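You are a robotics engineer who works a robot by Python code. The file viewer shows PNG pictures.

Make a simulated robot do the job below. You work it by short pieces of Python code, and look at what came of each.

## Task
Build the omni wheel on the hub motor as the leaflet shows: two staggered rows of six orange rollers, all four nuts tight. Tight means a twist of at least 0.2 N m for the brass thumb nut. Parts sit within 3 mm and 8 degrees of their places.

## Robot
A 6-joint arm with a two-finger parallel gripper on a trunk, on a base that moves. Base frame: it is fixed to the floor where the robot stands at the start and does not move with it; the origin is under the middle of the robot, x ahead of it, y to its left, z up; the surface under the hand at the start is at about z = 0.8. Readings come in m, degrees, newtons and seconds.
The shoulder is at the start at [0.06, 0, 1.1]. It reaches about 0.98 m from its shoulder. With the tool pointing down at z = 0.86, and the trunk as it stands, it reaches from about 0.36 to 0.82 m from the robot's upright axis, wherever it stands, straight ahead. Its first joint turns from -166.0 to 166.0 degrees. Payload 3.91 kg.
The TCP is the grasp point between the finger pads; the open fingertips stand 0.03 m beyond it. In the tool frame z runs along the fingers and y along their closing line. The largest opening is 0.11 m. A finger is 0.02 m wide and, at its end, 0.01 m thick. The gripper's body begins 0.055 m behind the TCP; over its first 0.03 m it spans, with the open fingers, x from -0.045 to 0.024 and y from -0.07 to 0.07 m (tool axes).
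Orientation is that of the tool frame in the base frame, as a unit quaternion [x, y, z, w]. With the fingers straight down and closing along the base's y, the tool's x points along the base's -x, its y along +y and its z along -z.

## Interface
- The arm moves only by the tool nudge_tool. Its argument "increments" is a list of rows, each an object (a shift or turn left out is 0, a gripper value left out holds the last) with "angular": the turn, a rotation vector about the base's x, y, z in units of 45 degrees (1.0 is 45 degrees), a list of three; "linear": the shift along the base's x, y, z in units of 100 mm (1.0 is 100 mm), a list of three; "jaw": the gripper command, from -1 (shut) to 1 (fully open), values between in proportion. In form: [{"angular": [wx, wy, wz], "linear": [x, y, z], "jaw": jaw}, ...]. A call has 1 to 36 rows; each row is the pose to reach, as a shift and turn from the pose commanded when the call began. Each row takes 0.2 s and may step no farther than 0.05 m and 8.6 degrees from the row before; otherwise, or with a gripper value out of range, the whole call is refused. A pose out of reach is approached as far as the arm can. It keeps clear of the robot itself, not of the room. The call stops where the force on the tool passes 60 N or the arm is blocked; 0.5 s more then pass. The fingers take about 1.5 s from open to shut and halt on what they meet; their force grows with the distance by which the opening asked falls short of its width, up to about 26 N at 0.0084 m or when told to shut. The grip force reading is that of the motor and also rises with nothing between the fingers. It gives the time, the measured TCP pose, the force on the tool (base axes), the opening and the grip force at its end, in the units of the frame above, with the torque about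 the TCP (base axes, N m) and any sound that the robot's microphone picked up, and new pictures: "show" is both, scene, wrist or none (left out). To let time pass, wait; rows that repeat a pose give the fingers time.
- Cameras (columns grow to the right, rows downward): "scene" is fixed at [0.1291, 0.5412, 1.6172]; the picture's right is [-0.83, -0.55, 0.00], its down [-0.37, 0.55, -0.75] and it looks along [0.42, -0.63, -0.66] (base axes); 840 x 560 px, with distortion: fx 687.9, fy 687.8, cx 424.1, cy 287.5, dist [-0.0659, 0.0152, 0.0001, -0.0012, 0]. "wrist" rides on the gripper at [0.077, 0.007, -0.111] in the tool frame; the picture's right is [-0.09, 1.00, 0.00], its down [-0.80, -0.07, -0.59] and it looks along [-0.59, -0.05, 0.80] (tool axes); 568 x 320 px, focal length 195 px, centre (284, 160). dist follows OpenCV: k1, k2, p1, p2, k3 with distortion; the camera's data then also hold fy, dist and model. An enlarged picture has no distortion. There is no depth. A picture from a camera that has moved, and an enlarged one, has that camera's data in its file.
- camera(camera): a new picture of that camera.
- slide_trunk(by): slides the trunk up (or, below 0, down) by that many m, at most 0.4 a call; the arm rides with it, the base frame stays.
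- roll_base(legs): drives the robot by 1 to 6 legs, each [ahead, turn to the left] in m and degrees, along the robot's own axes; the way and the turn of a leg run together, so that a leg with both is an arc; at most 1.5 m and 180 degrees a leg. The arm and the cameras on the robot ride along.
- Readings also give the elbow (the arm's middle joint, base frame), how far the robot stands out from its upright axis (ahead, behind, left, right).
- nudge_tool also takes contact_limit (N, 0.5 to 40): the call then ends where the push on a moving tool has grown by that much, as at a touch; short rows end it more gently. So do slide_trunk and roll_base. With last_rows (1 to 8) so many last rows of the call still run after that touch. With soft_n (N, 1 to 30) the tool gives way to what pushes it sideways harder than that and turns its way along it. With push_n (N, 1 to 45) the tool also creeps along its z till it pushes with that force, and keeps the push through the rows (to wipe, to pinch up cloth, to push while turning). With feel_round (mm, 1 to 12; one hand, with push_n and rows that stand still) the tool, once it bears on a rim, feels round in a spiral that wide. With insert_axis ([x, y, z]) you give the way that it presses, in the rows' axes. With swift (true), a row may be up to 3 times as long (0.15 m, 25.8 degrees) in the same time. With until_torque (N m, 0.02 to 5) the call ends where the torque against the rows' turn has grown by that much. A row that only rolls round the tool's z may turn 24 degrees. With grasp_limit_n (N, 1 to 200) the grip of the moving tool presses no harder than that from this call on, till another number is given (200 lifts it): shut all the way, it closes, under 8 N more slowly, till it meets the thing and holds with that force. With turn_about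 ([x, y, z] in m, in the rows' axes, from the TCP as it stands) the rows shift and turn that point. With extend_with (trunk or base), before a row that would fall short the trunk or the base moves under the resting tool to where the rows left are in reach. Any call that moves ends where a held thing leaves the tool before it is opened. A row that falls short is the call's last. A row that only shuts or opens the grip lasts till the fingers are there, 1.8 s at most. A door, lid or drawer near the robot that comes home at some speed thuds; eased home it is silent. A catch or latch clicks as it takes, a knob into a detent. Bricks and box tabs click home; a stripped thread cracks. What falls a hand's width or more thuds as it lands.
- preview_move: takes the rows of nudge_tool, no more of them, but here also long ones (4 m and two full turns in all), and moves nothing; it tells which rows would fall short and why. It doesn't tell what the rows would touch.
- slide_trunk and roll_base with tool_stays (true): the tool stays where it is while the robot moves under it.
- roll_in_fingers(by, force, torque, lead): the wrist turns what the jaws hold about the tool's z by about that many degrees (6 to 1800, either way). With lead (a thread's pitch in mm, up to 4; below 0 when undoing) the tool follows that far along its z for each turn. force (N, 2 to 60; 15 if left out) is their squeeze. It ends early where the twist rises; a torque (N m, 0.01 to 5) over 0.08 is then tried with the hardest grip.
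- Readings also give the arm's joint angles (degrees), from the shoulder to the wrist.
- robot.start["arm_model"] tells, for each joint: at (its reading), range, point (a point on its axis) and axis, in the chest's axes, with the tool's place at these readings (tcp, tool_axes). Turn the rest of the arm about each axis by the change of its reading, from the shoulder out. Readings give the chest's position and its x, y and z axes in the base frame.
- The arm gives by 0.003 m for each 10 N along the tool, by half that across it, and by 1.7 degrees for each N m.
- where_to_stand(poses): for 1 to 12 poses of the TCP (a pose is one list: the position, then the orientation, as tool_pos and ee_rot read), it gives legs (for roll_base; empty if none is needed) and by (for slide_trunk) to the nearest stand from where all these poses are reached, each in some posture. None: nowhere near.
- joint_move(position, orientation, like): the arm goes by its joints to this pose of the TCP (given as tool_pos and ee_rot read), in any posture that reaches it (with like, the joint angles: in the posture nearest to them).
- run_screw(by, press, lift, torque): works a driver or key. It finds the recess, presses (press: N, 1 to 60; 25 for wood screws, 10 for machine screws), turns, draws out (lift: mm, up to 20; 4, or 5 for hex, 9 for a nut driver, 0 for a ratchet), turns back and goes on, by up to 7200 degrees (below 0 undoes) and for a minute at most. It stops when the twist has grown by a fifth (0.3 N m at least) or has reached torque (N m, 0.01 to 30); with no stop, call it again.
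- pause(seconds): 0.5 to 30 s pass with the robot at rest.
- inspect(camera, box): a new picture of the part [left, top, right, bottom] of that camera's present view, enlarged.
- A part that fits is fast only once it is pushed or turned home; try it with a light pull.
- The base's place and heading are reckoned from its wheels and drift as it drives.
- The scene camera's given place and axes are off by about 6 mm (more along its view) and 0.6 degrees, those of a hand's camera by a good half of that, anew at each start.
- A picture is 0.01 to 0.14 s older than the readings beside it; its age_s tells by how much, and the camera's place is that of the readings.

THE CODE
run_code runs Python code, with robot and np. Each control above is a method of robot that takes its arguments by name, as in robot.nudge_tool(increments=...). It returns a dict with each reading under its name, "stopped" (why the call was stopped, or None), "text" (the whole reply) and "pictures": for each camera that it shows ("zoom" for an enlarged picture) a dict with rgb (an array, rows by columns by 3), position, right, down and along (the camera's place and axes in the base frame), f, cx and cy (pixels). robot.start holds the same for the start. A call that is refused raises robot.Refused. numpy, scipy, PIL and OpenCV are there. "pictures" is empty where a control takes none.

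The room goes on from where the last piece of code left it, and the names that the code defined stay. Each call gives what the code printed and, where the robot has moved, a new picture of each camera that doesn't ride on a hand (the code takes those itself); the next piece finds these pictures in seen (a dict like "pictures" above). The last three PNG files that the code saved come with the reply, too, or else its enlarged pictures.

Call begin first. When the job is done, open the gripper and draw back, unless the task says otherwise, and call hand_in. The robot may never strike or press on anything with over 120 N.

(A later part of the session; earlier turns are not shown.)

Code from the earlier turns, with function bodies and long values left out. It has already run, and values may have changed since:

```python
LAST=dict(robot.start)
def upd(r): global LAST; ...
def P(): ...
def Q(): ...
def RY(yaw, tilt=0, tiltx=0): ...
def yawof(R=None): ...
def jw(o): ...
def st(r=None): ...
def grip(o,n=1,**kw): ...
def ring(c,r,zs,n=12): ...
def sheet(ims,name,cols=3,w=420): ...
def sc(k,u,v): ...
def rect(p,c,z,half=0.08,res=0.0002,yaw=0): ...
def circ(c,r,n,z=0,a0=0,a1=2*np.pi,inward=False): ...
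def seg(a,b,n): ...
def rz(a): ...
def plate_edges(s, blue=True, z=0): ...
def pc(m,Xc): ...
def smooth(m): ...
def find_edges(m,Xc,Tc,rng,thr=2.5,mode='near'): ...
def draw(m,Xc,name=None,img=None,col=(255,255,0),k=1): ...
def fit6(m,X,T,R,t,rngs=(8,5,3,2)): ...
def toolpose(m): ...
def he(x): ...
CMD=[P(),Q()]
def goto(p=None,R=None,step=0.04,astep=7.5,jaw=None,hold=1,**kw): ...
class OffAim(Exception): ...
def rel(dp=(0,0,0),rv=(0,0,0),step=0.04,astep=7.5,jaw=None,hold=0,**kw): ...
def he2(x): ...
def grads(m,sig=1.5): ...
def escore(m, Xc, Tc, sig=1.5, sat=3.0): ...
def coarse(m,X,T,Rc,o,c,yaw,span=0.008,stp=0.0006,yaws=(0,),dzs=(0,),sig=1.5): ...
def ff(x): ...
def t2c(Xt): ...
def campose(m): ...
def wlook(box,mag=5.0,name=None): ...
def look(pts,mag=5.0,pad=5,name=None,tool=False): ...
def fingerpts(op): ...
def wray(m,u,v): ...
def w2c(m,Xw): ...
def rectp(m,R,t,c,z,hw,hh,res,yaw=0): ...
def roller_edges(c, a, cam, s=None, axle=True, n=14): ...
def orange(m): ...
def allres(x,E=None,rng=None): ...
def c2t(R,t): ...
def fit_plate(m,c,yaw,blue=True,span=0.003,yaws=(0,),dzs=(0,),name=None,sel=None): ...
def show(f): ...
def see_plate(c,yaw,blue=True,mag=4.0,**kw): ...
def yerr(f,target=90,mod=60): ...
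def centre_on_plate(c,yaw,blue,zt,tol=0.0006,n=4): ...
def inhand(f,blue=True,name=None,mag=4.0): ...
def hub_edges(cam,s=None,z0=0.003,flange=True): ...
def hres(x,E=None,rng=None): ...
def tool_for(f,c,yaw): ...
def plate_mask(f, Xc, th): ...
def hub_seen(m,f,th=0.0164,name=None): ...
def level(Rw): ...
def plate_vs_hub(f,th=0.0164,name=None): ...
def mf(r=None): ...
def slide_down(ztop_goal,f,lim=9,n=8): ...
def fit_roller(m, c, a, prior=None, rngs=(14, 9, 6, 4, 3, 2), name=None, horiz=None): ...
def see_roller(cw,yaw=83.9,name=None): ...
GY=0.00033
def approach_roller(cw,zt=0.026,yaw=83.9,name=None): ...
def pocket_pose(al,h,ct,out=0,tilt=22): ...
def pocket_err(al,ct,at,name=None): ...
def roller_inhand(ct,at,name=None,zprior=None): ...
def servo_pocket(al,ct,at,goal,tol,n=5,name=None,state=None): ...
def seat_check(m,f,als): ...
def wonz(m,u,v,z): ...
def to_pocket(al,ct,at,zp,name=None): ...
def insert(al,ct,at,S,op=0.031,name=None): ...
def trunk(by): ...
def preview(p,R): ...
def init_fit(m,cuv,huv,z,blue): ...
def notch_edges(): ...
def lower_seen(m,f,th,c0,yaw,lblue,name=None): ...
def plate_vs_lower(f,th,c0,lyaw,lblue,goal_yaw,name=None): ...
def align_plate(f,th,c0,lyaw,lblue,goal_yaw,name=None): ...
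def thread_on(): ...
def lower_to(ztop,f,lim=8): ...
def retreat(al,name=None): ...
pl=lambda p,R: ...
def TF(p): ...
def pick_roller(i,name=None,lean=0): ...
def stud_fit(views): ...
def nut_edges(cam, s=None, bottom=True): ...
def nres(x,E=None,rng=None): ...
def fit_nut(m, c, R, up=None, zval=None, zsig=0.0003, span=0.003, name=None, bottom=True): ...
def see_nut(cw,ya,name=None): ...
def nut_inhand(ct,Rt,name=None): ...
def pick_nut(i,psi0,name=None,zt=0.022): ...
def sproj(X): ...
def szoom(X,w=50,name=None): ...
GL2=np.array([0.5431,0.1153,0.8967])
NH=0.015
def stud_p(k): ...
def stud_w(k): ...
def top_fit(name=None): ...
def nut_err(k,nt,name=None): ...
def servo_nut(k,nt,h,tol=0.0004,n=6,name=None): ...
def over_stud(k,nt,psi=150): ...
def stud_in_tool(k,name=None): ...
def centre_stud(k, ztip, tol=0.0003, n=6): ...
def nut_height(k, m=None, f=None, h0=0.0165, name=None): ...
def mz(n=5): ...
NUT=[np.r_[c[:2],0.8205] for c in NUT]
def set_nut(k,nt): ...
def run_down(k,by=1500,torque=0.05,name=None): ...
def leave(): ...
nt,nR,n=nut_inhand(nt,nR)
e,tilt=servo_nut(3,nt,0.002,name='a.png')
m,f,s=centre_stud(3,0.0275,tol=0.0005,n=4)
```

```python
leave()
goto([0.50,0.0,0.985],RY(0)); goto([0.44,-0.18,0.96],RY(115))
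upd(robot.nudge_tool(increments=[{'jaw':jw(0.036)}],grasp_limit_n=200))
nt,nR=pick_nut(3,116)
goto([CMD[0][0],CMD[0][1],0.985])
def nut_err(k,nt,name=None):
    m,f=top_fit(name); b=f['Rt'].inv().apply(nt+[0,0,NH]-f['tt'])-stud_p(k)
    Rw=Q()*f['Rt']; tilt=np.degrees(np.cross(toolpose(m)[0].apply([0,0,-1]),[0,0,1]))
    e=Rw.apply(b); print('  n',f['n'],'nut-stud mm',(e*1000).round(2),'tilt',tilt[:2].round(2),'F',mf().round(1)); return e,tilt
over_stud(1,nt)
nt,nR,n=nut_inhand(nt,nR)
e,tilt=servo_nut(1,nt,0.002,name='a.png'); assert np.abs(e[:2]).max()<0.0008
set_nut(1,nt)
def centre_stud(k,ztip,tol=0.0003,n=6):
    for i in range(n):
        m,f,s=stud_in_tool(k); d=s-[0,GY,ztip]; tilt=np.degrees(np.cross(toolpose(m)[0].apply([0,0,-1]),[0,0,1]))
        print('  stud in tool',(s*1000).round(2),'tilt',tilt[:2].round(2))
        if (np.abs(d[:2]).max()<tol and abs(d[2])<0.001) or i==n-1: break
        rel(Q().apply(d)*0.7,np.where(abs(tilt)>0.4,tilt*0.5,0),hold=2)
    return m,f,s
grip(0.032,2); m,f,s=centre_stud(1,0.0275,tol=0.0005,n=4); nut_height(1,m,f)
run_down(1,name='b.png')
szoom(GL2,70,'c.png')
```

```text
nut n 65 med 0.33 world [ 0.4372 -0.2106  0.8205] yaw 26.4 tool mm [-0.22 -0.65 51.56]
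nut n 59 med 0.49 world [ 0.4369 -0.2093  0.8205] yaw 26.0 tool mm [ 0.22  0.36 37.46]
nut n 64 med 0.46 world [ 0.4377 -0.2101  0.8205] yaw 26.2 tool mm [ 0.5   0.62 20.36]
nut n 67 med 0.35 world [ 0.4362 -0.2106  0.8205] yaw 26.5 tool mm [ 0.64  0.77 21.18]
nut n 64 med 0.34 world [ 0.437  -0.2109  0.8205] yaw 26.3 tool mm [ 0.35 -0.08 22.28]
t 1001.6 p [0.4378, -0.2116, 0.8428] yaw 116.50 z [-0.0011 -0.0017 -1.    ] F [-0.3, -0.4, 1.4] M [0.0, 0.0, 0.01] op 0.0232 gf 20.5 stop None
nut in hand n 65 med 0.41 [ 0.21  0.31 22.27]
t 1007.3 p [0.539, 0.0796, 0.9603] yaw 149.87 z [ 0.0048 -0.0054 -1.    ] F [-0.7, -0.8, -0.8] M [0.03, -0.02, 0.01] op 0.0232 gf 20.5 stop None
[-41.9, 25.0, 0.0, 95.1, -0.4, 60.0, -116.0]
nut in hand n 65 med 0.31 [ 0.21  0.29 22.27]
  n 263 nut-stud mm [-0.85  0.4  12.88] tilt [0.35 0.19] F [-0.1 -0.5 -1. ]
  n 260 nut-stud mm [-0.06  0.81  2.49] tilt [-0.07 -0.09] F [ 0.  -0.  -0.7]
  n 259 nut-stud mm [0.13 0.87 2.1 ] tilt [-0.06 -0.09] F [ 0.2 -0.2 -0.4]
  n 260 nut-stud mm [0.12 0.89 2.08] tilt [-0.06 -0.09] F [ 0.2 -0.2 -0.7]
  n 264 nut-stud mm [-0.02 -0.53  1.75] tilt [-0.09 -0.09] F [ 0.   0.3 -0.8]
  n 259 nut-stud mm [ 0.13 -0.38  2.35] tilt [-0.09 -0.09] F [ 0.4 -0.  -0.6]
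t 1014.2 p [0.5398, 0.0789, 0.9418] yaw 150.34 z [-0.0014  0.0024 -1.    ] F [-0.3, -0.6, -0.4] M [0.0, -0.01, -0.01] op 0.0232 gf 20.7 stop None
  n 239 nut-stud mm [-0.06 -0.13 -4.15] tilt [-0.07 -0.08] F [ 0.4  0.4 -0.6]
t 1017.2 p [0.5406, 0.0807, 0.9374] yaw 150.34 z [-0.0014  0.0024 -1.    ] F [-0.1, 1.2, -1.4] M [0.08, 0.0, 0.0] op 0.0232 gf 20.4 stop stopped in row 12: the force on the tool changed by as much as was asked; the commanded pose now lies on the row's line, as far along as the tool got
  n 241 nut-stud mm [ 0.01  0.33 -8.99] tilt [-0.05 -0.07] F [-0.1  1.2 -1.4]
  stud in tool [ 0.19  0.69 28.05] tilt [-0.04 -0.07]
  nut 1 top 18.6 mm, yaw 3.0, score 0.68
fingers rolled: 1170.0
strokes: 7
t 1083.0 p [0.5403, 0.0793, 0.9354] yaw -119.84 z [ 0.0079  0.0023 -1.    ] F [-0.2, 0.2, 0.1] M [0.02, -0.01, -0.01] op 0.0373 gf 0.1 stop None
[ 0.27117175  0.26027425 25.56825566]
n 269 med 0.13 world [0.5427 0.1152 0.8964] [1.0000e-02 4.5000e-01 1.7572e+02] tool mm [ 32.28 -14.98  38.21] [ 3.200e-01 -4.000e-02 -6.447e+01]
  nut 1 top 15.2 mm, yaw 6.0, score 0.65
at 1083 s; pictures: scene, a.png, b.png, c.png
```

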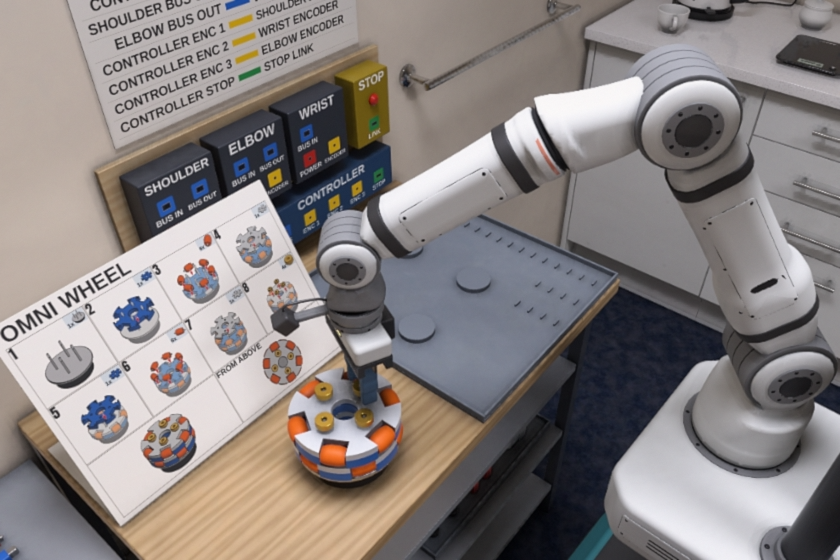

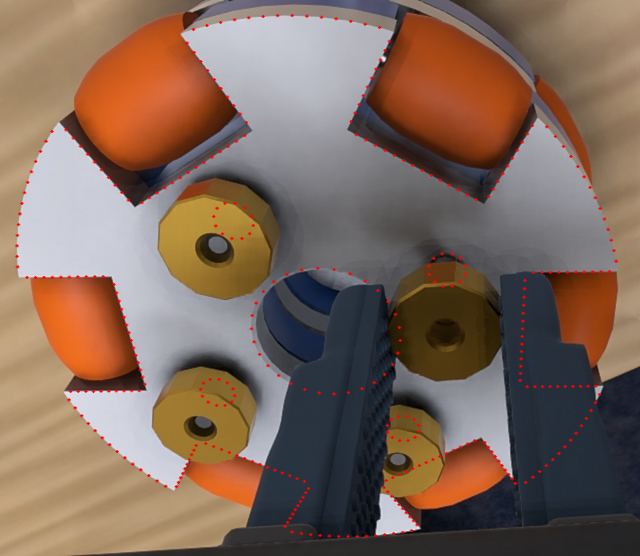

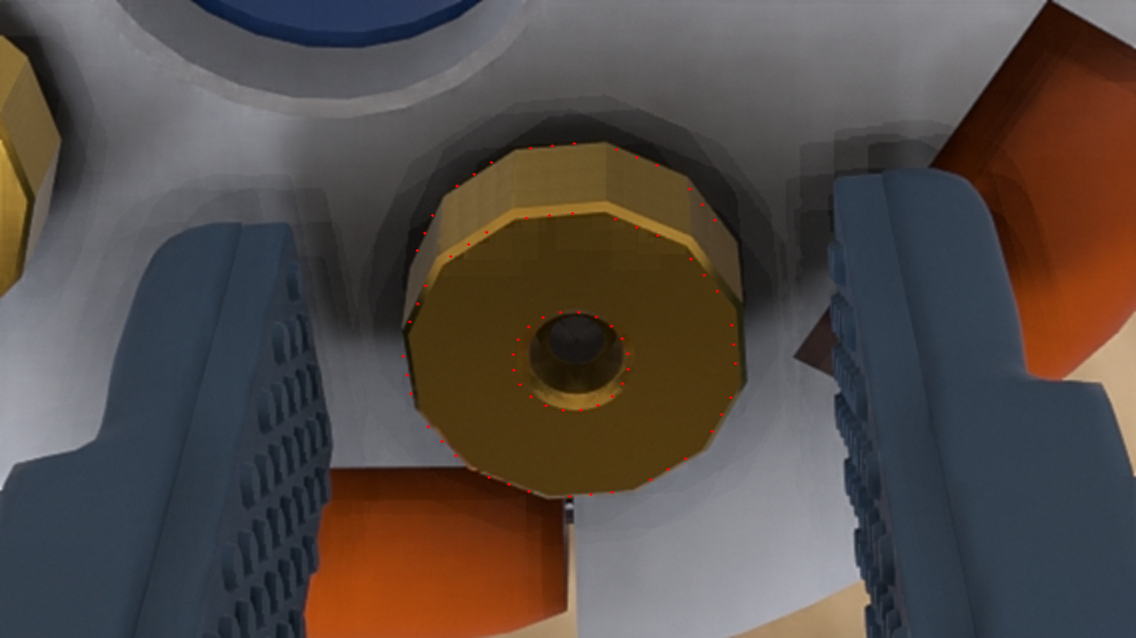

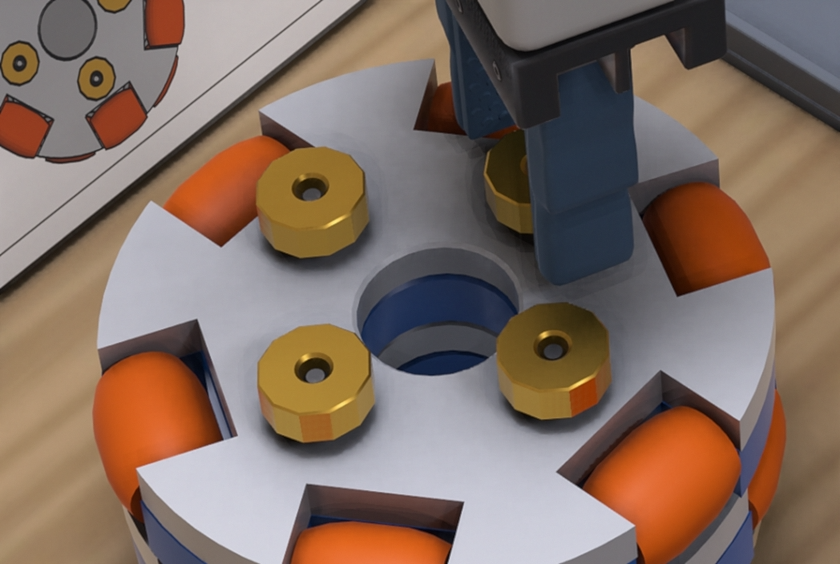

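```python
def to_nut(k,psi0=120,ztip=0.0235):
    if P()[2]<0.95: 
        rel((0,0,0.02),step=0.005,contact_limit=5); assert not LAST['stopped']
    p=stud_w(k)
    goto([CMD[0][0],CMD[0][1],0.965]); goto([p[0],p[1],0.965],RY(psi0),jaw=jw(0.034)); goto([p[0],p[1],p[2]+0.040],step=0.01,hold=2)
    m,f,s=stud_in_tool(k); h,ya=nut_height(k,m,f)
    da=(f['eul'][2]+ya-yawof(toolpose(m)[0])+15)%30-15
    rel(Q().apply(s-[0,GY,0.037]),(0,0,da),hold=2)
    m,f,s=stud_in_tool(k); assert np.abs(s[:2]).max()<0.0025
    rel(Q().apply(s-[0,GY,ztip]),step=0.003,hold=2,contact_limit=5); assert not LAST['stopped']
    return centre_stud(k,ztip,tol=0.0005,n=4)
def tighten(goal=0.29,stepdeg=4,nmax=20,z0=None):
    tot=0;out=[]
    for i in range(nmax):
        rel((0,0,0),(0,0,-stepdeg),astep=2.0,hold=0); tot+=stepdeg; first=LAST['moment'][2]
        a=mz(3); out.append(a[2]); print(tot,'yaw %.1f'%yawof(),'first %.2f Mz %.3f'%(first,a[2]),'F',a[3:6].round(1),'op %.4f'%a[6], LAST.get('sound',''))
        if a[2]>goal or a[6]>0.0240: break
    return out
m,f,s=to_nut(2)
upd(robot.nudge_tool(increments=[{'jaw':-1}]*2,grasp_limit_n=200)); st()
o=tighten(nmax=20)
m,f,s=stud_in_tool(2); show(f); nut_height(2,m,f,name='a.png')
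```

```text
Traceback (most recent call last):
  File "code91", line 20, in <module>
    m,f,s=to_nut(2)
          ~~~~~~^^^
  File "code91", line 6, in to_nut
    goto([CMD[0][0],CMD[0][1],0.965]); goto([p[0],p[1],0.965],RY(psi0),jaw=jw(0.034)); goto([p[0],p[1],p[2]+0.040],step=0.01,hold=2)
                                       ~~~~^^^^^^^^^^^^^^^^^^^^^^^^^^^^^^^^^^^^^^^^^^
  File "code14", line 19, in goto
    r=rel(p-CMD[0],np.degrees((R*CMD[1].inv()).as_rotvec()),step,astep,jaw,hold,**kw)
  File "code15", line 16, in rel
    CMD[:]=[P(),Q()]; raise OffAim('off aim %s %s\n'%(e.round(4),np.degrees(a).round(2))+r['text'])
                      ^^^^^^^^^^^^^^^^^^^^^^^^^^^^^^^^^^^^^^^^^^^^^^^^^^^^^^^^^^^^^^^^^^^^^^^^^^^^^
OffAim: off aim [-0.0304 -0.031  -0.0011] [  0.48  -0.73 100.13]
time: 1085.9
tool_pos: [0.5486, 0.0822, 0.9639]
ee_rot: [0.939, 0.343, 0.003, -0.006]
ft_force: [-0.8, 0.3, 0.0]
moment: [-0.03, -0.01, -0.03]
opening: 0.0344
grasp_force: 0.0
joint angles: [-41.3, 25.7, 0.0, 93.1, 0.7, 60.7, 172.7]
elbow: [0.2634, -0.1038, 1.3141]
out of reach, approached as far as the arm can: row 4 (row 4: joint 6 at its end (1 is at the shoulder); short by 0.004 m and 8.0 degrees)
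joints allow a turn about the tool's z of: [0.0, -340.0]
trunk travel left (down, up): [-0.396, 0.214]
robot x, y, heading: [0.0274, -0.2146, -8.1]
stands out: [0.555, 0.26, 0.442, 0.263]
chest position: [0.0281, -0.2107, 0.9701]
chest axes: [[0.9898, -0.1427, -0.0002], [0.1427, 0.9898, -0.0001], [0.0002, 0.0, 1.0]]
at 1086 s; pictures: scene
```

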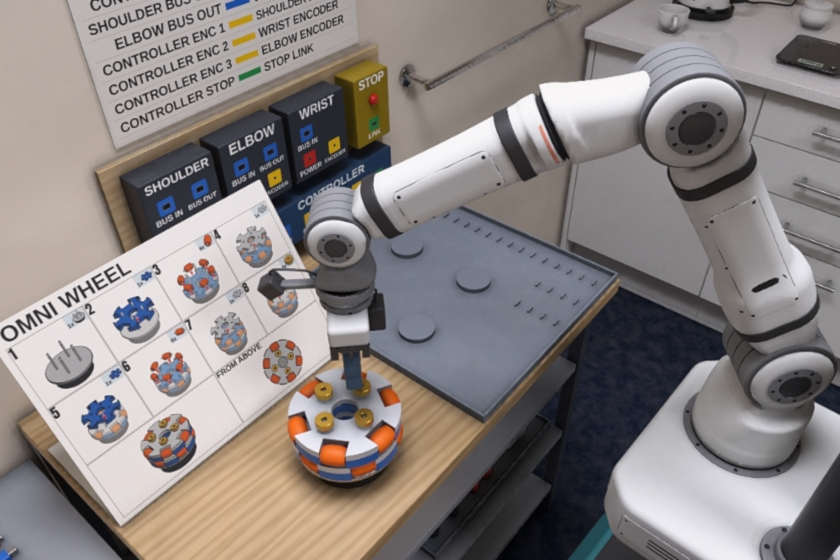

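```python
goto(None,RY(-10))
def to_nut(k,psi0=120,ztip=0.0235):
    if P()[2]<0.95: 
        rel((0,0,0.02),step=0.005,contact_limit=5); assert not LAST['stopped']
    p=stud_w(k)
    goto([CMD[0][0],CMD[0][1],0.965])
    if abs(yawof()-psi0)>150: goto(None,RY((yawof()+psi0)/2))
    goto([p[0],p[1],0.965],RY(psi0),jaw=jw(0.034)); goto([p[0],p[1],p[2]+0.040],step=0.01,hold=2)
    m,f,s=stud_in_tool(k); h,ya=nut_height(k,m,f)
    da=(f['eul'][2]+ya-yawof(toolpose(m)[0])+15)%30-15
    rel(Q().apply(s-[0,GY,0.037]),(0,0,da),hold=2)
    m,f,s=stud_in_tool(k); assert np.abs(s[:2]).max()<0.0025
    rel(Q().apply(s-[0,GY,ztip]),step=0.003,hold=2,contact_limit=5); assert not LAST['stopped']
    return centre_stud(k,ztip,tol=0.0005,n=4)
m,f,s=to_nut(2)
upd(robot.nudge_tool(increments=[{'jaw':-1}]*2,grasp_limit_n=200)); st()
o=tighten(nmax=20)
m,f,s=stud_in_tool(2); show(f); nut_height(2,m,f,name='a.png')
```

```text
nut 2 top 14.9 mm, yaw 16.5, score 0.60
  stud in tool [-0.25 -0.4  24.03] tilt [-0.32 -0.05]
  stud in tool [ 0.7  -0.07 23.78] tilt [-0.28 -0.03]
  stud in tool [ 0.54  1.05 23.51] tilt [-0.42 -0.07]
  stud in tool [-0.35  0.07 24.27] tilt [0.1 0.2]
t 1101.0 p [0.5785, 0.1123, 0.9337] yaw 132.20 z [ 4.5e-03  2.0e-04 -1.0e+00] F [0.8, 1.5, 0.1] M [-0.03, 0.01, 0.03] op 0.0235 gf 26.2 stop None
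4 yaw 128.3 first 0.03 Mz 0.007 F [-0.4 -0.4  0.8] op 0.0235 
8 yaw 124.3 first -0.01 Mz 0.027 F [2.2 1.1 1.2] op 0.0235 
12 yaw 120.3 first -0.01 Mz 0.023 F [1.4 1.2 0.5] op 0.0235 
16 yaw 116.4 first 0.03 Mz 0.017 F [2.1 1.5 2.6] op 0.0235 
20 yaw 112.4 first 0.03 Mz 0.037 F [1.8 1.7 2.8] op 0.0235 
24 yaw 108.4 first 0.03 Mz 0.017 F [2.3 1.8 2.8] op 0.0235 
28 yaw 104.4 first 0.06 Mz 0.007 F [ 1.3 -2.1  0.5] op 0.0235 
32 yaw 100.4 first 0.07 Mz 0.017 F [ 3.9 -0.6  1. ] op 0.0235 
36 yaw 96.5 first 0.01 Mz 0.033 F [ 0.7 -2.3  1. ] op 0.0235 
40 yaw 92.4 first 0.01 Mz 0.023 F [2.4 1.5 0.6] op 0.0235 
44 yaw 88.5 first 0.03 Mz 0.027 F [-0.1 -0.1  0.7] op 0.0235 
48 yaw 84.5 first 0.01 Mz 0.027 F [1.6 1.3 0.9] op 0.0235 
52 yaw 80.5 first 0.05 Mz -0.010 F [-0.4 -0.2  1.1] op 0.0235 
56 yaw 76.4 first 0.03 Mz 0.023 F [-0.  -0.7  0.3] op 0.0235 
60 yaw 72.3 first 0.02 Mz 0.020 F [-0.9  0.3  0.4] op 0.0235 
64 yaw 68.5 first -0.01 Mz 0.007 F [-0.7 -0.3  0.7] op 0.0235 
68 yaw 64.1 first 0.02 Mz 0.003 F [ 0.2 -0.3  0.5] op 0.0235 
72 yaw 60.3 first 0.06 Mz 0.023 F [-0.7 -0.1  1.3] op 0.0235 
76 yaw 56.2 first 0.01 Mz 0.013 F [-0.5 -0.3  0.8] op 0.0235 
80 yaw 52.4 first 0.04 Mz 0.013 F [-0.8 -0.9  0.7] op 0.0235 
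n 288 med 0.12 world [0.5418 0.1149 0.8973] [-1.4000e-01  4.1000e-01  1.7569e+02] tool mm [20.29 30.43 36.58] [ -0.22   0.38 123.35]
  nut 2 top 15.8 mm, yaw 27.0, score 0.54
at 1133 s; pictures: scene, a.png
```

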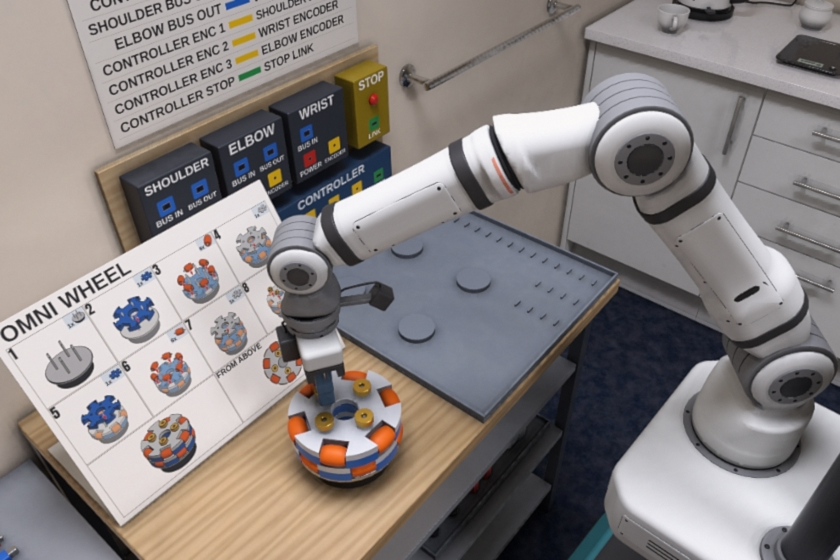

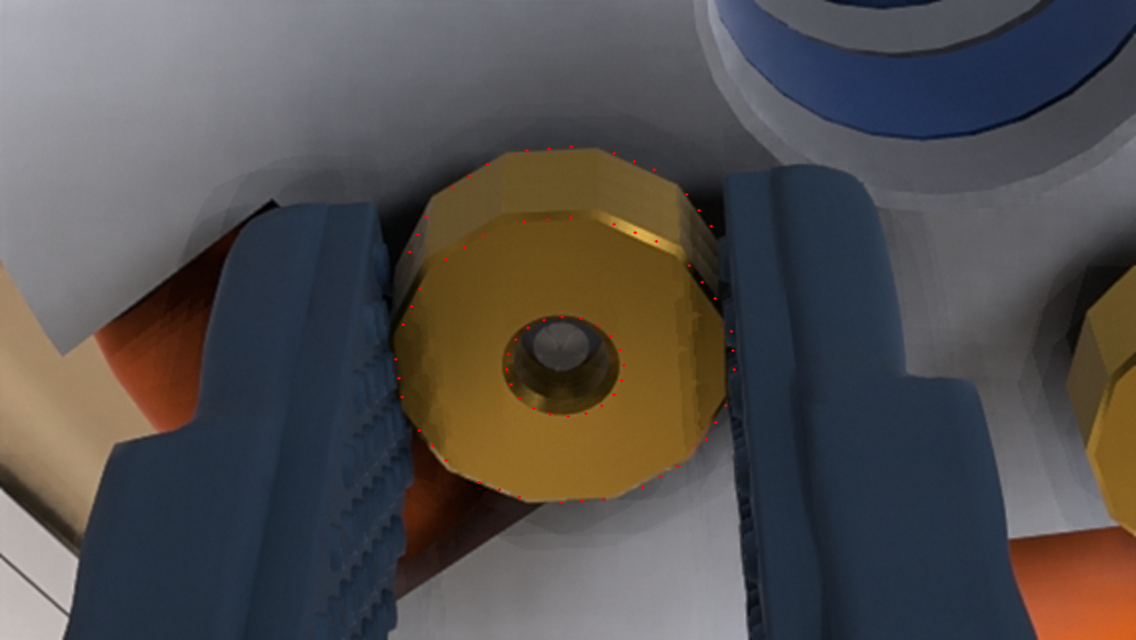

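```python
for i in range(6):
    r=rel((0,0,-0.00007),(0,0,-25),astep=2.5,until_torque=0.25); first=LAST['moment'][2]; a=mz(3)
    print('yaw %.1f'%yawof(),'first %.2f Mz %.3f'%(first,a[2]),'F',a[3:6].round(1),'op %.4f'%a[6],r['stopped'])
    if r['stopped'] or a[2]>0.2: break
m,f,s=stud_in_tool(2); show(f); nut_height(2,m,f,name='a.png')
```

```text
yaw 27.2 first 0.03 Mz 0.027 F [-0.5 -0.2  0.9] op 0.0235 None
yaw 2.4 first 0.08 Mz 0.017 F [-0.5  0.3  0.6] op 0.0235 None
yaw -22.6 first 0.05 Mz 0.007 F [-0.7  0.6  0.7] op 0.0235 None
yaw -47.5 first 0.06 Mz 0.050 F [-0.4  0.1  1. ] op 0.0235 None
yaw -72.8 first 0.09 Mz 0.057 F [3.  1.6 0.4] op 0.0235 None
yaw -97.5 first 0.04 Mz 0.057 F [-0.3  0.5  1.1] op 0.0235 None
n 252 med 0.11 world [0.5431 0.1147 0.8969] [4.000e-02 1.000e-01 1.755e+02] tool mm [ -2.6 -35.8  36.4] [  0.2    0.19 -87.  ]
  nut 2 top 15.0 mm, yaw 27.0, score 0.62
at 1152 s; pictures: scene, a.png
```

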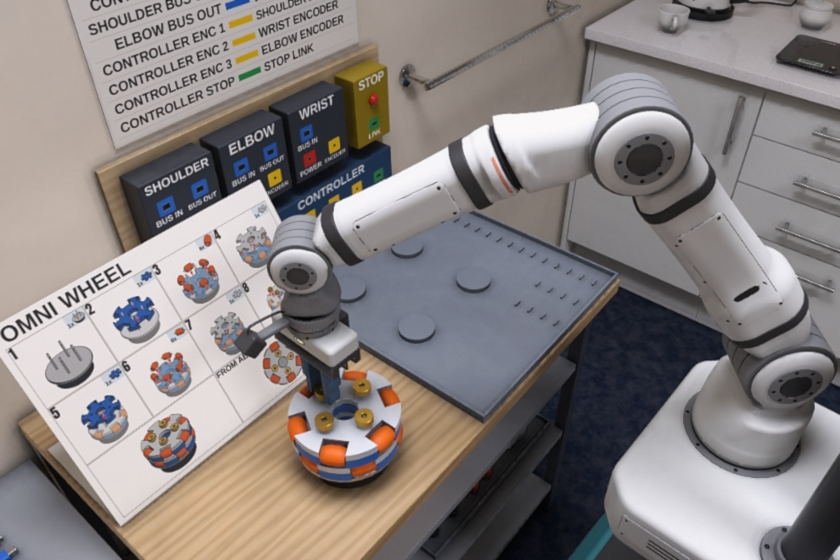

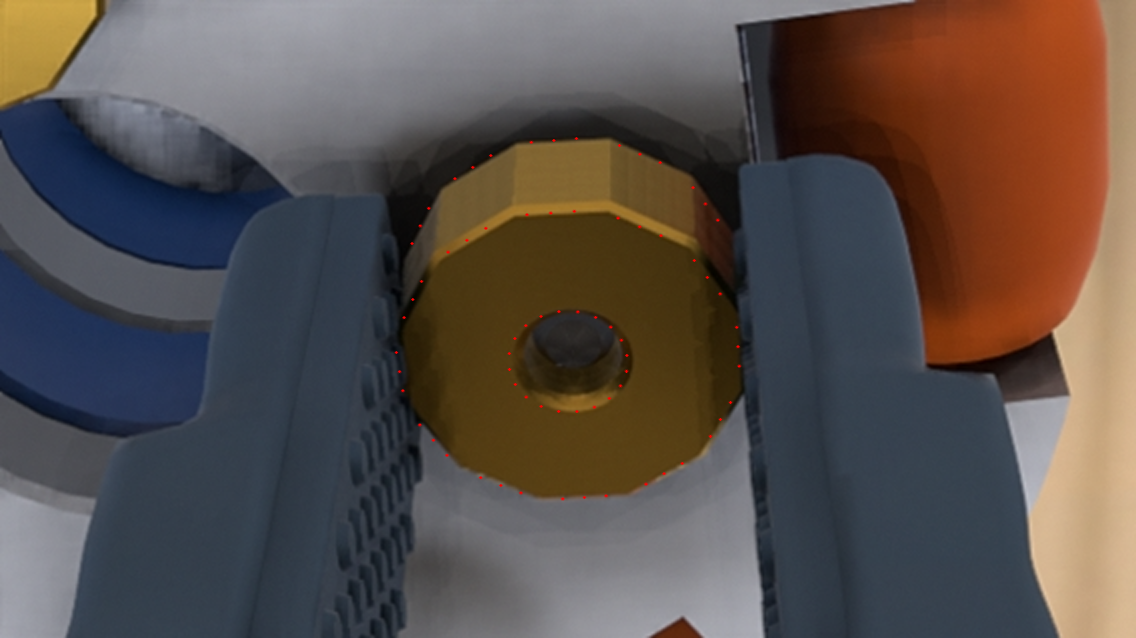

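```python
TURN={0:1444,2:1390,3:1160,1:1170}
def turn_nut(k,total,goal,chunk=25,psi0=150,ut=0.3):
    m,f,s=to_nut(k,psi0)
    upd(robot.nudge_tool(increments=[{'jaw':-1}]*2,grasp_limit_n=200)); st()
    done=0
    while done<total and LAST['joint angles'][6]<165-chunk:
        y0=yawof(); r=rel((0,0,-chunk/360*0.001),(0,0,-chunk),astep=2.5,until_torque=ut); first=LAST['moment'][2]; a=mz(4)
        d=(y0-yawof())%360; d=d-360 if d>180 else d; done+=d; TURN[k]+=d
        print(k,'turn %.0f'%TURN[k],'first %.2f Mz %.3f'%(first,a[2]),'F',a[3:6].round(1),'op %.4f'%a[6],r['stopped'],LAST.get('sound',''))
        if r['stopped'] or a[2]>goal or a[6]>0.0241: break
    m,f,s=stud_in_tool(k); show(f)
    grip(0.034,2)
    return m,f
grip(0.034,2)
m,f=turn_nut(3,230,0.12)
m,f=turn_nut(1,220,0.12)
szoom(GL2,80,'a.png')
```

```text
nut 3 top 15.5 mm, yaw 13.5, score 0.71
  stud in tool [ 0.16  0.46 24.03] tilt [-0.26  0.15]
t 1166.6 p [0.5457, 0.1513, 0.9327] yaw 159.27 z [ 7.0e-04  3.9e-03 -1.0e+00] F [-3.2, 1.1, -0.5] M [0.03, -0.03, 0.0] op 0.0228 gf 26.2 stop None
3 turn 1185 first 0.02 Mz 0.030 F [-1.7  1.9  0. ] op 0.0228 None 
3 turn 1210 first 0.06 Mz 0.022 F [0.8 3.5 1.1] op 0.0228 None 
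3 turn 1235 first 0.04 Mz 0.017 F [0.7 3.9 0.3] op 0.0228 None 
3 turn 1260 first 0.03 Mz 0.015 F [2.  1.5 0.8] op 0.0228 None 
3 turn 1285 first 0.05 Mz 0.020 F [ 3.7 -0.4  1. ] op 0.0228 None 
3 turn 1310 first 0.02 Mz 0.010 F [6.4 1.2 0.8] op 0.0228 None 
3 turn 1335 first 0.02 Mz 0.012 F [ 4.2 -0.2  0.8] op 0.0228 None 
3 turn 1360 first 0.01 Mz -0.003 F [ 3.7 -0.5  0.9] op 0.0228 None 
3 turn 1385 first 0.03 Mz 0.002 F [ 2.6 -4.6  2.8] op 0.0228 None 
3 turn 1410 first 0.04 Mz 0.013 F [ 0.8 -6.5  0.8] op 0.0228 None 
n 218 med 0.14 world [0.5429 0.1144 0.8967] [1.3000e-01 1.8000e-01 1.7555e+02] tool mm [-35.03  -2.17  35.74] [-4.100e-01  7.000e-02 -9.359e+01]
  nut 1 top 15.3 mm, yaw 3.0, score 0.64
  stud in tool [-0.77 -0.06 23.89] tilt [ 0.09 -0.03]
  stud in tool [ 0.1   0.51 23.73] tilt [ 0.1  -0.02]
t 1217.2 p [0.5412, 0.0788, 0.9327] yaw 148.68 z [-5.0e-04 -1.9e-03 -1.0e+00] F [-0.3, -0.8, 0.8] M [-0.03, 0.02, -0.04] op 0.0229 gf 26.1 stop None
1 turn 1195 first 0.00 Mz 0.000 F [-0.6  0.2  0.6] op 0.0229 None 
1 turn 1220 first 0.02 Mz -0.015 F [-0.6 -0.9 -0.1] op 0.0229 None 
1 turn 1245 first 0.03 Mz 0.018 F [-0.4 -0.4  0.8] op 0.0229 None 
1 turn 1270 first 0.01 Mz 0.008 F [-0.6 -0.4 -0.1] op 0.0229 None 
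1 turn 1295 first 0.04 Mz -0.000 F [-1.  -0.2  0.4] op 0.0229 None 
1 turn 1320 first 0.00 Mz 0.045 F [ 0.9 -2.8  0.3] op 0.0229 None 
1 turn 1345 first 0.02 Mz 0.022 F [ 0.8 -2.8  0.3] op 0.0229 None 
1 turn 1370 first 0.02 Mz 0.040 F [ 0.6 -2.7  0.1] op 0.0229 None 
1 turn 1395 first 0.07 Mz 0.018 F [ 0.8 -3.2  0.1] op 0.0229 None 
n 270 med 0.12 world [0.543  0.1153 0.8968] [1.4000e-01 1.0000e-01 1.7559e+02] tool mm [34.34 11.09 34.96] [  -0.16    0.14 -108.08]
at 1250 s; pictures: scene, a.png
```

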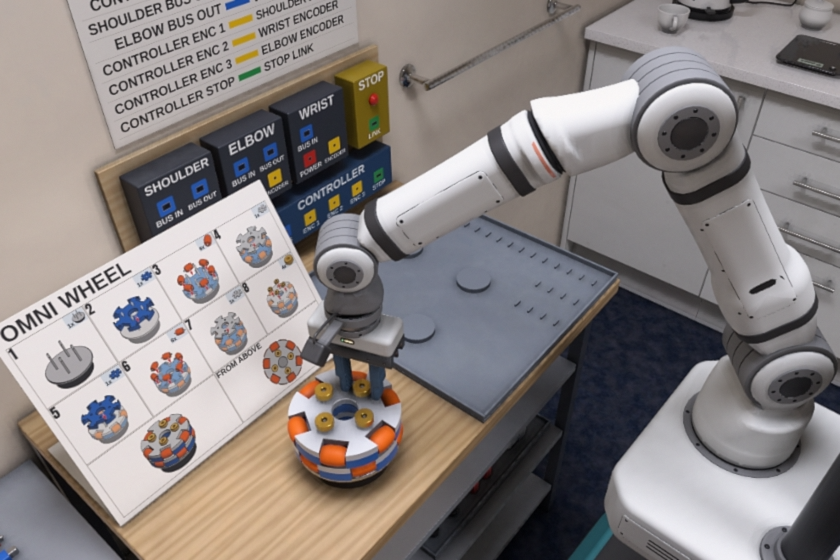

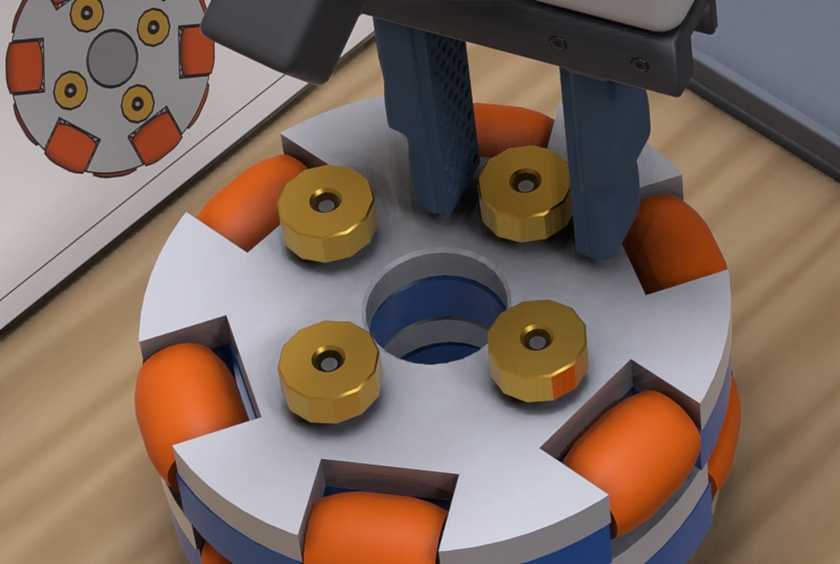

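```python
m,f=turn_nut(1,240,0.27,chunk=12,ut=0.3)
```

```text
nut 1 top 14.7 mm, yaw 16.5, score 0.65
  stud in tool [ 0.5   0.76 24.05] tilt [-0.01 -0.29]
  stud in tool [-0.57  0.16 23.96] tilt [-0.01 -0.29]
  stud in tool [ 0.24  0.91 23.7 ] tilt [-0.07 -0.3 ]
  stud in tool [-0.69  0.33 23.42] tilt [ 0.03 -0.3 ]
t 1265.6 p [0.5417, 0.0788, 0.9326] yaw 161.94 z [-3.9e-03  6.0e-04 -1.0e+00] F [-0.4, -0.5, -0.3] M [0.0, -0.01, -0.01] op 0.0237 gf 26.0 stop None
1 turn 1406 first 0.05 Mz 0.020 F [-0.9  0.2  0.6] op 0.0237 None 
1 turn 1419 first 0.08 Mz 0.043 F [-0.1 -0.5  0.4] op 0.0237 None 
1 turn 1431 first 0.10 Mz 0.037 F [-0.5 -0.2  0.7] op 0.0237 None 
1 turn 1443 first 0.11 Mz 0.048 F [-2.9 -1.9  0.3] op 0.0237 None 
1 turn 1454 first 0.10 Mz 0.058 F [-3.4 -2.   0.2] op 0.0237 None 
1 turn 1467 first 0.13 Mz 0.077 F [-2.6 -1.6 -0. ] op 0.0237 None 
1 turn 1478 first 0.12 Mz 0.065 F [-2.8 -1.6 -0.1] op 0.0237 None 
1 turn 1491 first 0.17 Mz 0.073 F [-2.9 -2.1  0.2] op 0.0237 None 
1 turn 1503 first 0.16 Mz 0.082 F [-2.8 -1.8 -0. ] op 0.0237 None 
1 turn 1514 first 0.24 Mz 0.102 F [-0.9 -0.4  0.4] op 0.0237 None 
1 turn 1527 first 0.23 Mz 0.083 F [ 0.1 -0.   0.7] op 0.0237 None 
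1 turn 1538 first 0.24 Mz 0.098 F [-0.5 -0.4  0.1] op 0.0237 None 
1 turn 1551 first 0.22 Mz 0.105 F [-1.4 -2.2  0. ] op 0.0234 None 
1 turn 1563 first 0.13 Mz 0.065 F [-0.3 -0.3  1. ] op 0.0234 None 
1 turn 1575 first 0.25 Mz 0.107 F [-1.   0.3  0.4] op 0.0233 None 
1 turn 1586 first 0.29 Mz 0.120 F [-1.3 -0.8 -0. ] op 0.0233 None 
1 turn 1598 first 0.29 Mz 0.105 F [-0.7 -0.4  0.8] op 0.0233 None 
1 turn 1611 first 0.33 Mz 0.113 F [-0.1 -0.4  0.6] op 0.0236 None 
1 turn 1623 first 0.16 Mz 0.097 F [-2.3 -1.7 -0.2] op 0.0238 None 
1 turn 1634 first 0.08 Mz 0.083 F [-1.1 -2.8 -0.1] op 0.0234 None 
1 turn 1646 first 0.25 Mz 0.130 F [-1.2 -0.7 -0.3] op 0.0233 None 
n 275 med 0.15 world [0.5436 0.1149 0.897 ] [-1.7000e-01  1.7000e-01  1.7545e+02] tool mm [35.5   3.37 35.56] [-3.100e-01  4.000e-02 -9.505e+01]
at 1327 s; pictures: scene, 2790_zoom.png, 2791_zoom.png, 2792_zoom.png
```

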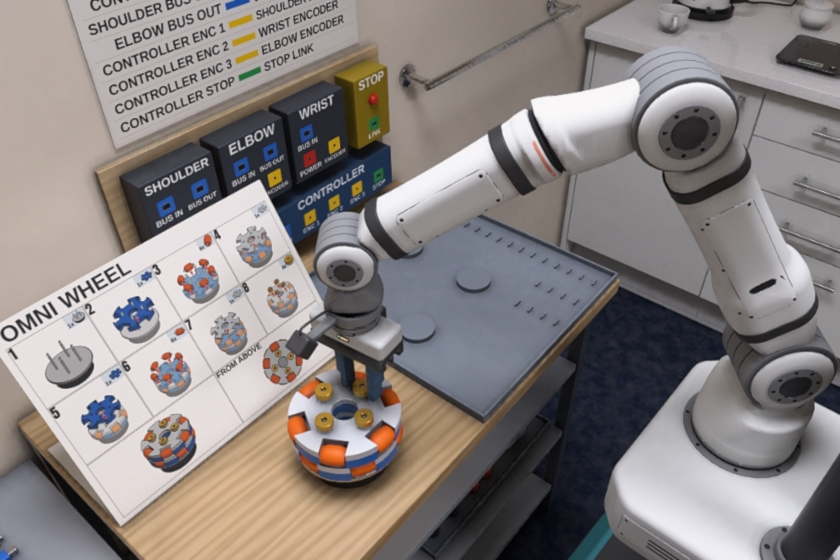

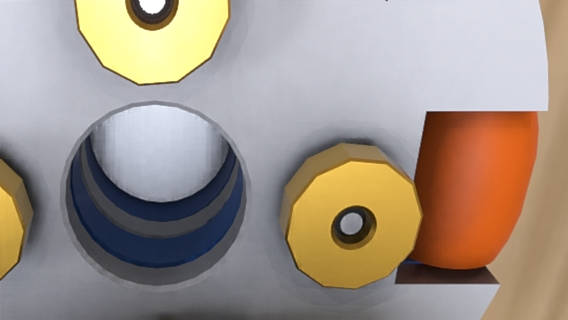

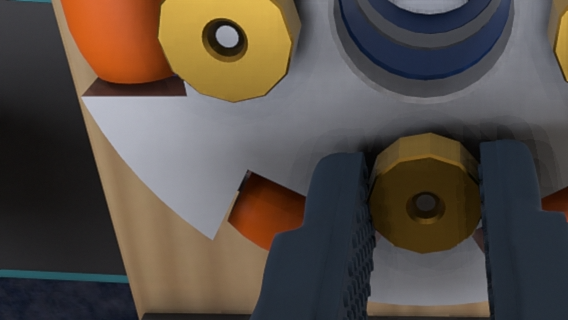

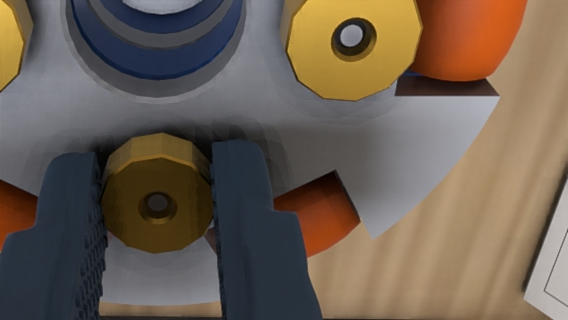

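```python
KEYS=set(LAST.keys())
def upd(r):
    global LAST
    if 'tool_pos' in r: LAST=r
    new=set(r.keys())-KEYS
    if new: print('NEW',{k:r[k] for k in new}); KEYS.update(k for k in new if 'sound' not in k and 'hear' not in k)
    return r
def nut_yaw(k,f,name=None):
    # yaw of the nut in the cover's frame (mod 30), from its top face's outline
    c0=stud_p(k)*[1,1,0]+[0,0,0.0151]; ctool=f['Rt'].apply(c0)+f['tt']
    mm=look(f['Rt'].apply(ring(c0,0.018,[0.003,0.018]))+f['tt'],6,pad=2,tool=True)
    c=f['R'].apply(c0)+f['t']; up=f['R'].apply([0,0,1]); c,R,n,med=fit_nut(mm,c,f['R'],up,c@up,span=0.0012)
    g=np.arange(-0.0004,0.00041,0.0001);D=f['R'].apply(np.array([[a,b,0] for a in g for b in g]));sco=[]
    yas=np.arange(0,30,1.0)
    for ya in yas:
        R=f['R']*rz(ya);Xn,Tn=nut_edges(R.inv().apply(-c));Xn,Tn=Xn[:-20],Tn[:-20]
        sco.append(escore(mm,R.apply(Xn)[None]+c+D[:,None],R.apply(Tn),0.7,25).max())
    sco=np.array(sco);w=np.maximum(sco-np.median(sco),0)**2;ya=(np.degrees(np.angle((w*np.exp(1j*np.radians(yas*12))).sum()))/12)%30
    if name: R=f['R']*rz(ya);draw(mm,R.apply(nut_edges(R.inv().apply(-c))[0])+c,name,col=(255,0,0),k=2)
    return ya
def turn_nut(k,total,goal,chunk=12,psi0=150):
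    m,f,s=to_nut(k,psi0)
    upd(robot.nudge_tool(increments=[{'jaw':-1}]*2,grasp_limit_n=200)); st()
    m,f,s=stud_in_tool(k); ny=nut_yaw(k,f); done=0; log=[]
    while done<total and LAST['joint angles'][6]<165-chunk:
        r=rel((0,0,-chunk/360*0.0005),(0,0,-chunk),astep=2.5,until_torque=0.5); first=LAST['moment'][2]; done+=chunk
        m,f,s=stud_in_tool(k); n2=nut_yaw(k,f); d=(ny-n2+9)%30-9; ny=n2; TURN[k]+=d; log.append((first,d))
        print(k,'nut moved %.1f of %d, total %.0f'%(d,chunk,TURN[k]),'Mz %.2f'%first,'F',r['ft_force'],'op',r['opening'],r['stopped'])
        if r['stopped'] or (len(log)>1 and min(log[-1][0],log[-2][0])>=goal) or (d<chunk*0.35 and max(l[0] for l in log[-2:])>0.2): break
    show(f); grip(0.034,2)
    return log
L3=turn_nut(3,240,0.27)
```

```text
nut 3 top 15.2 mm, yaw 4.5, score 0.71
  stud in tool [-0.1   0.66 23.9 ] tilt [ 0.02 -0.13]
t 1340.7 p [0.5461, 0.1512, 0.9335] yaw 149.62 z [-1.9e-03  5.0e-04 -1.0e+00] F [-1.0, -0.2, 0.7] M [-0.03, -0.01, -0.04] op 0.0236 gf 26.3 stop None
3 nut moved 10.8 of 12, total 1421 Mz 0.15 F [0.8, -2.8, 0.1] op 0.0236 None
3 nut moved 11.7 of 12, total 1433 Mz 0.10 F [1.5, -2.9, 1.6] op 0.0236 None
3 nut moved 11.9 of 12, total 1444 Mz 0.12 F [1.5, -3.4, 0.0] op 0.0236 None
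3 nut moved 11.6 of 12, total 1456 Mz 0.18 F [-1.6, -2.4, 0.4] op 0.0236 None
3 nut moved 11.4 of 12, total 1467 Mz 0.15 F [0.0, -1.2, 0.5] op 0.0236 None
3 nut moved 12.4 of 12, total 1480 Mz 0.19 F [-0.7, 0.4, 0.1] op 0.0236 None
3 nut moved 12.1 of 12, total 1492 Mz 0.20 F [-0.5, -1.1, 0.1] op 0.0235 None
3 nut moved 10.4 of 12, total 1502 Mz 0.20 F [-2.9, -1.5, 0.1] op 0.0236 None
3 nut moved 11.1 of 12, total 1514 Mz 0.16 F [-4.1, -3.4, 0.0] op 0.0236 None
3 nut moved 11.5 of 12, total 1525 Mz 0.25 F [-0.6, -0.6, -0.6] op 0.0236 None
3 nut moved 11.8 of 12, total 1537 Mz 0.25 F [-1.0, -0.7, 0.6] op 0.0236 None
3 nut moved 10.9 of 12, total 1548 Mz 0.30 F [-0.4, -0.2, 0.6] op 0.0236 None
3 nut moved 8.9 of 12, total 1557 Mz 0.26 F [-0.4, -0.4, 0.4] op 0.0236 None
3 nut moved 1.7 of 12, total 1558 Mz 0.13 F [1.0, -3.2, 0.2] op 0.0237 None
n 268 med 0.10 world [0.5424 0.1154 0.8973] [ 4.0000e-02 -2.0000e-02  1.7512e+02] tool mm [ -7.8  -35.23  36.49] [-1.4000e-01 -1.9000e-01 -1.6717e+02]
at 1360 s; pictures: scene, 2938_zoom.png, 2939_zoom.png, 2940_zoom.png
```

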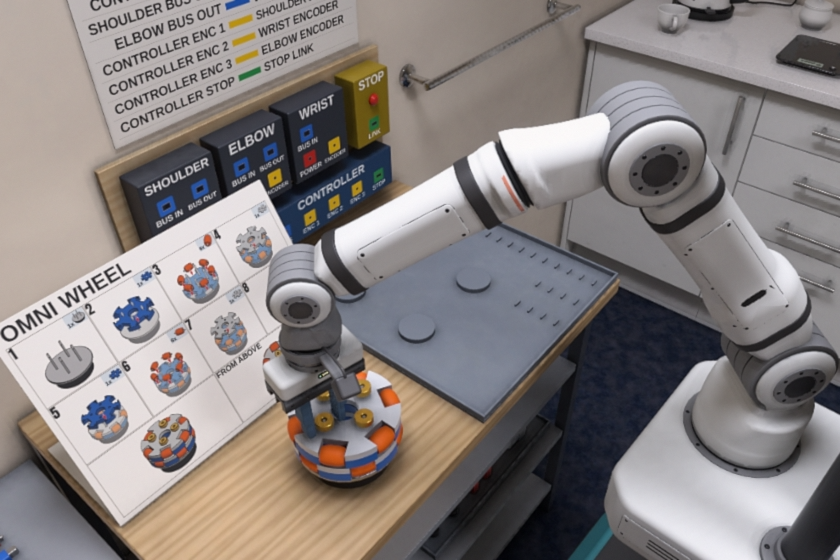

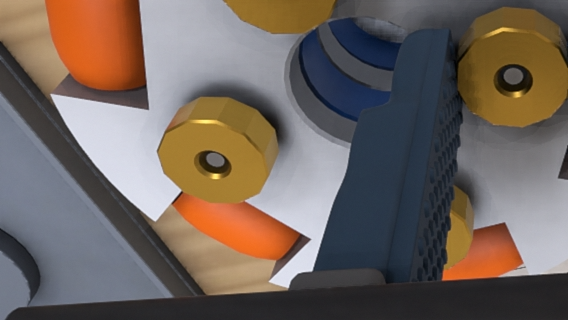

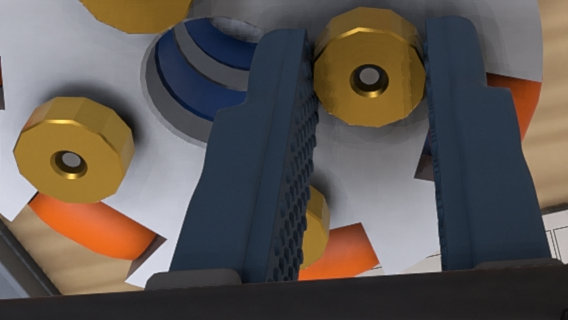

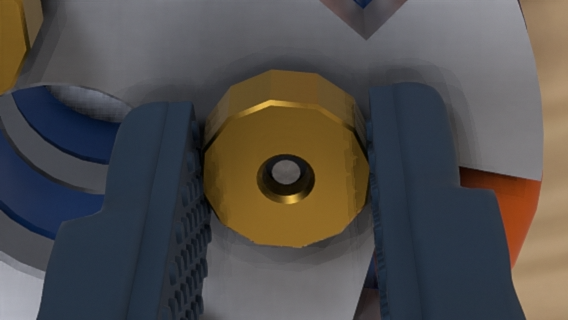

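```python
GYAW=175.3
L2=turn_nut(2,240,0.27)
L0=turn_nut(0,240,0.27)
szoom(GL2,80,'a.png')
```

```text
nut 2 top 15.6 mm, yaw 27.0, score 0.69
  stud in tool [-0.38  0.9  23.49] tilt [ 0.02 -0.11]
  stud in tool [-0.32  0.87 23.21] tilt [ 0.03 -0.12]
  stud in tool [-0.09  0.05 22.96] tilt [ 0.02 -0.1 ]
t 1372.7 p [0.5799, 0.1123, 0.9327] yaw 142.30 z [ 6.0e-04  1.9e-03 -1.0e+00] F [1.3, 0.0, 1.0] M [0.02, -0.04, 0.01] op 0.0231 gf 26.4 stop None
2 nut moved 11.9 of 12, total 1402 Mz 0.02 F [2.3, 2.0, 1.2] op 0.0231 None
2 nut moved 11.8 of 12, total 1414 Mz 0.02 F [0.3, 0.0, 1.1] op 0.0231 None
2 nut moved 12.2 of 12, total 1426 Mz 0.01 F [-0.4, -0.6, 0.6] op 0.0231 None
2 nut moved 12.2 of 12, total 1438 Mz 0.03 F [3.0, 0.8, 0.4] op 0.0231 None
2 nut moved 12.1 of 12, total 1450 Mz 0.02 F [-0.5, 0.3, 1.3] op 0.0231 None
2 nut moved 12.3 of 12, total 1463 Mz 0.03 F [2.2, 1.6, 0.5] op 0.0231 None
2 nut moved 12.1 of 12, total 1475 Mz 0.04 F [-0.4, -0.3, 0.4] op 0.0231 None
2 nut moved 11.4 of 12, total 1486 Mz 0.09 F [0.7, 2.9, 0.8] op 0.0231 None
2 nut moved 11.4 of 12, total 1497 Mz 0.15 F [2.6, 1.1, 0.9] op 0.0231 None
2 nut moved 11.9 of 12, total 1509 Mz 0.11 F [0.6, 4.0, 0.3] op 0.0231 None
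2 nut moved 11.8 of 12, total 1521 Mz 0.18 F [-0.7, 1.9, -0.9] op 0.0231 None
2 nut moved 10.1 of 12, total 1531 Mz 0.19 F [-1.5, 2.3, 1.2] op 0.0231 None
2 nut moved 11.4 of 12, total 1543 Mz 0.15 F [0.4, 0.9, 0.3] op 0.0231 None
2 nut moved 0.3 of 12, total 1543 Mz 0.24 F [1.5, 4.7, 0.7] op 0.0235 None
n 261 med 0.11 world [0.5426 0.1156 0.8966] [ 1.00e-02 -2.00e-02  1.75e+02] tool mm [ 33.66 -12.73  35.72] [ 2.7000e-01 -9.0000e-02 -1.5982e+02]
  nut 0 top 15.2 mm, yaw 15.0, score 0.63
  stud in tool [-0.72  0.   23.12] tilt [-0.08  0.02]
  stud in tool [ 0.75 -0.19 23.87] tilt [-0.09 -0.06]
  stud in tool [-1.000e-02  8.100e-01  2.346e+01] tilt [-0.1   0.02]
t 1406.4 p [0.5076, 0.1188, 0.9319] yaw 159.85 z [ 0.  0. -1.] F [-0.7, -2.3, -0.2] M [-0.05, 0.02, 0.05] op 0.023 gf 26.0 stop None
0 nut moved 10.9 of 12, total 1455 Mz 0.10 F [-0.6, -0.3, 0.7] op 0.023 None
0 nut moved 11.9 of 12, total 1467 Mz 0.14 F [-3.3, -2.2, 1.6] op 0.023 None
0 nut moved 10.5 of 12, total 1477 Mz 0.16 F [1.4, -2.7, 0.4] op 0.023 None
0 nut moved 10.7 of 12, total 1488 Mz 0.21 F [-2.4, -2.4, 0.2] op 0.023 None
0 nut moved 11.8 of 12, total 1500 Mz 0.17 F [0.0, -0.5, -0.5] op 0.023 None
0 nut moved 8.6 of 12, total 1508 Mz 0.36 F [-4.2, -1.1, 0.7] op 0.0232 None
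0 nut moved -0.2 of 12, total 1508 Mz 0.20 F [-0.9, 0.1, -0.4] op 0.0236 None
n 249 med 0.13 world [0.543  0.116  0.8958] [-4.000e-02  0.000e+00  1.749e+02] tool mm [ -4.73 -35.31  35.45] [1.100e-01 8.000e-02 9.867e+01]
at 1416 s; pictures: scene, a.png
```

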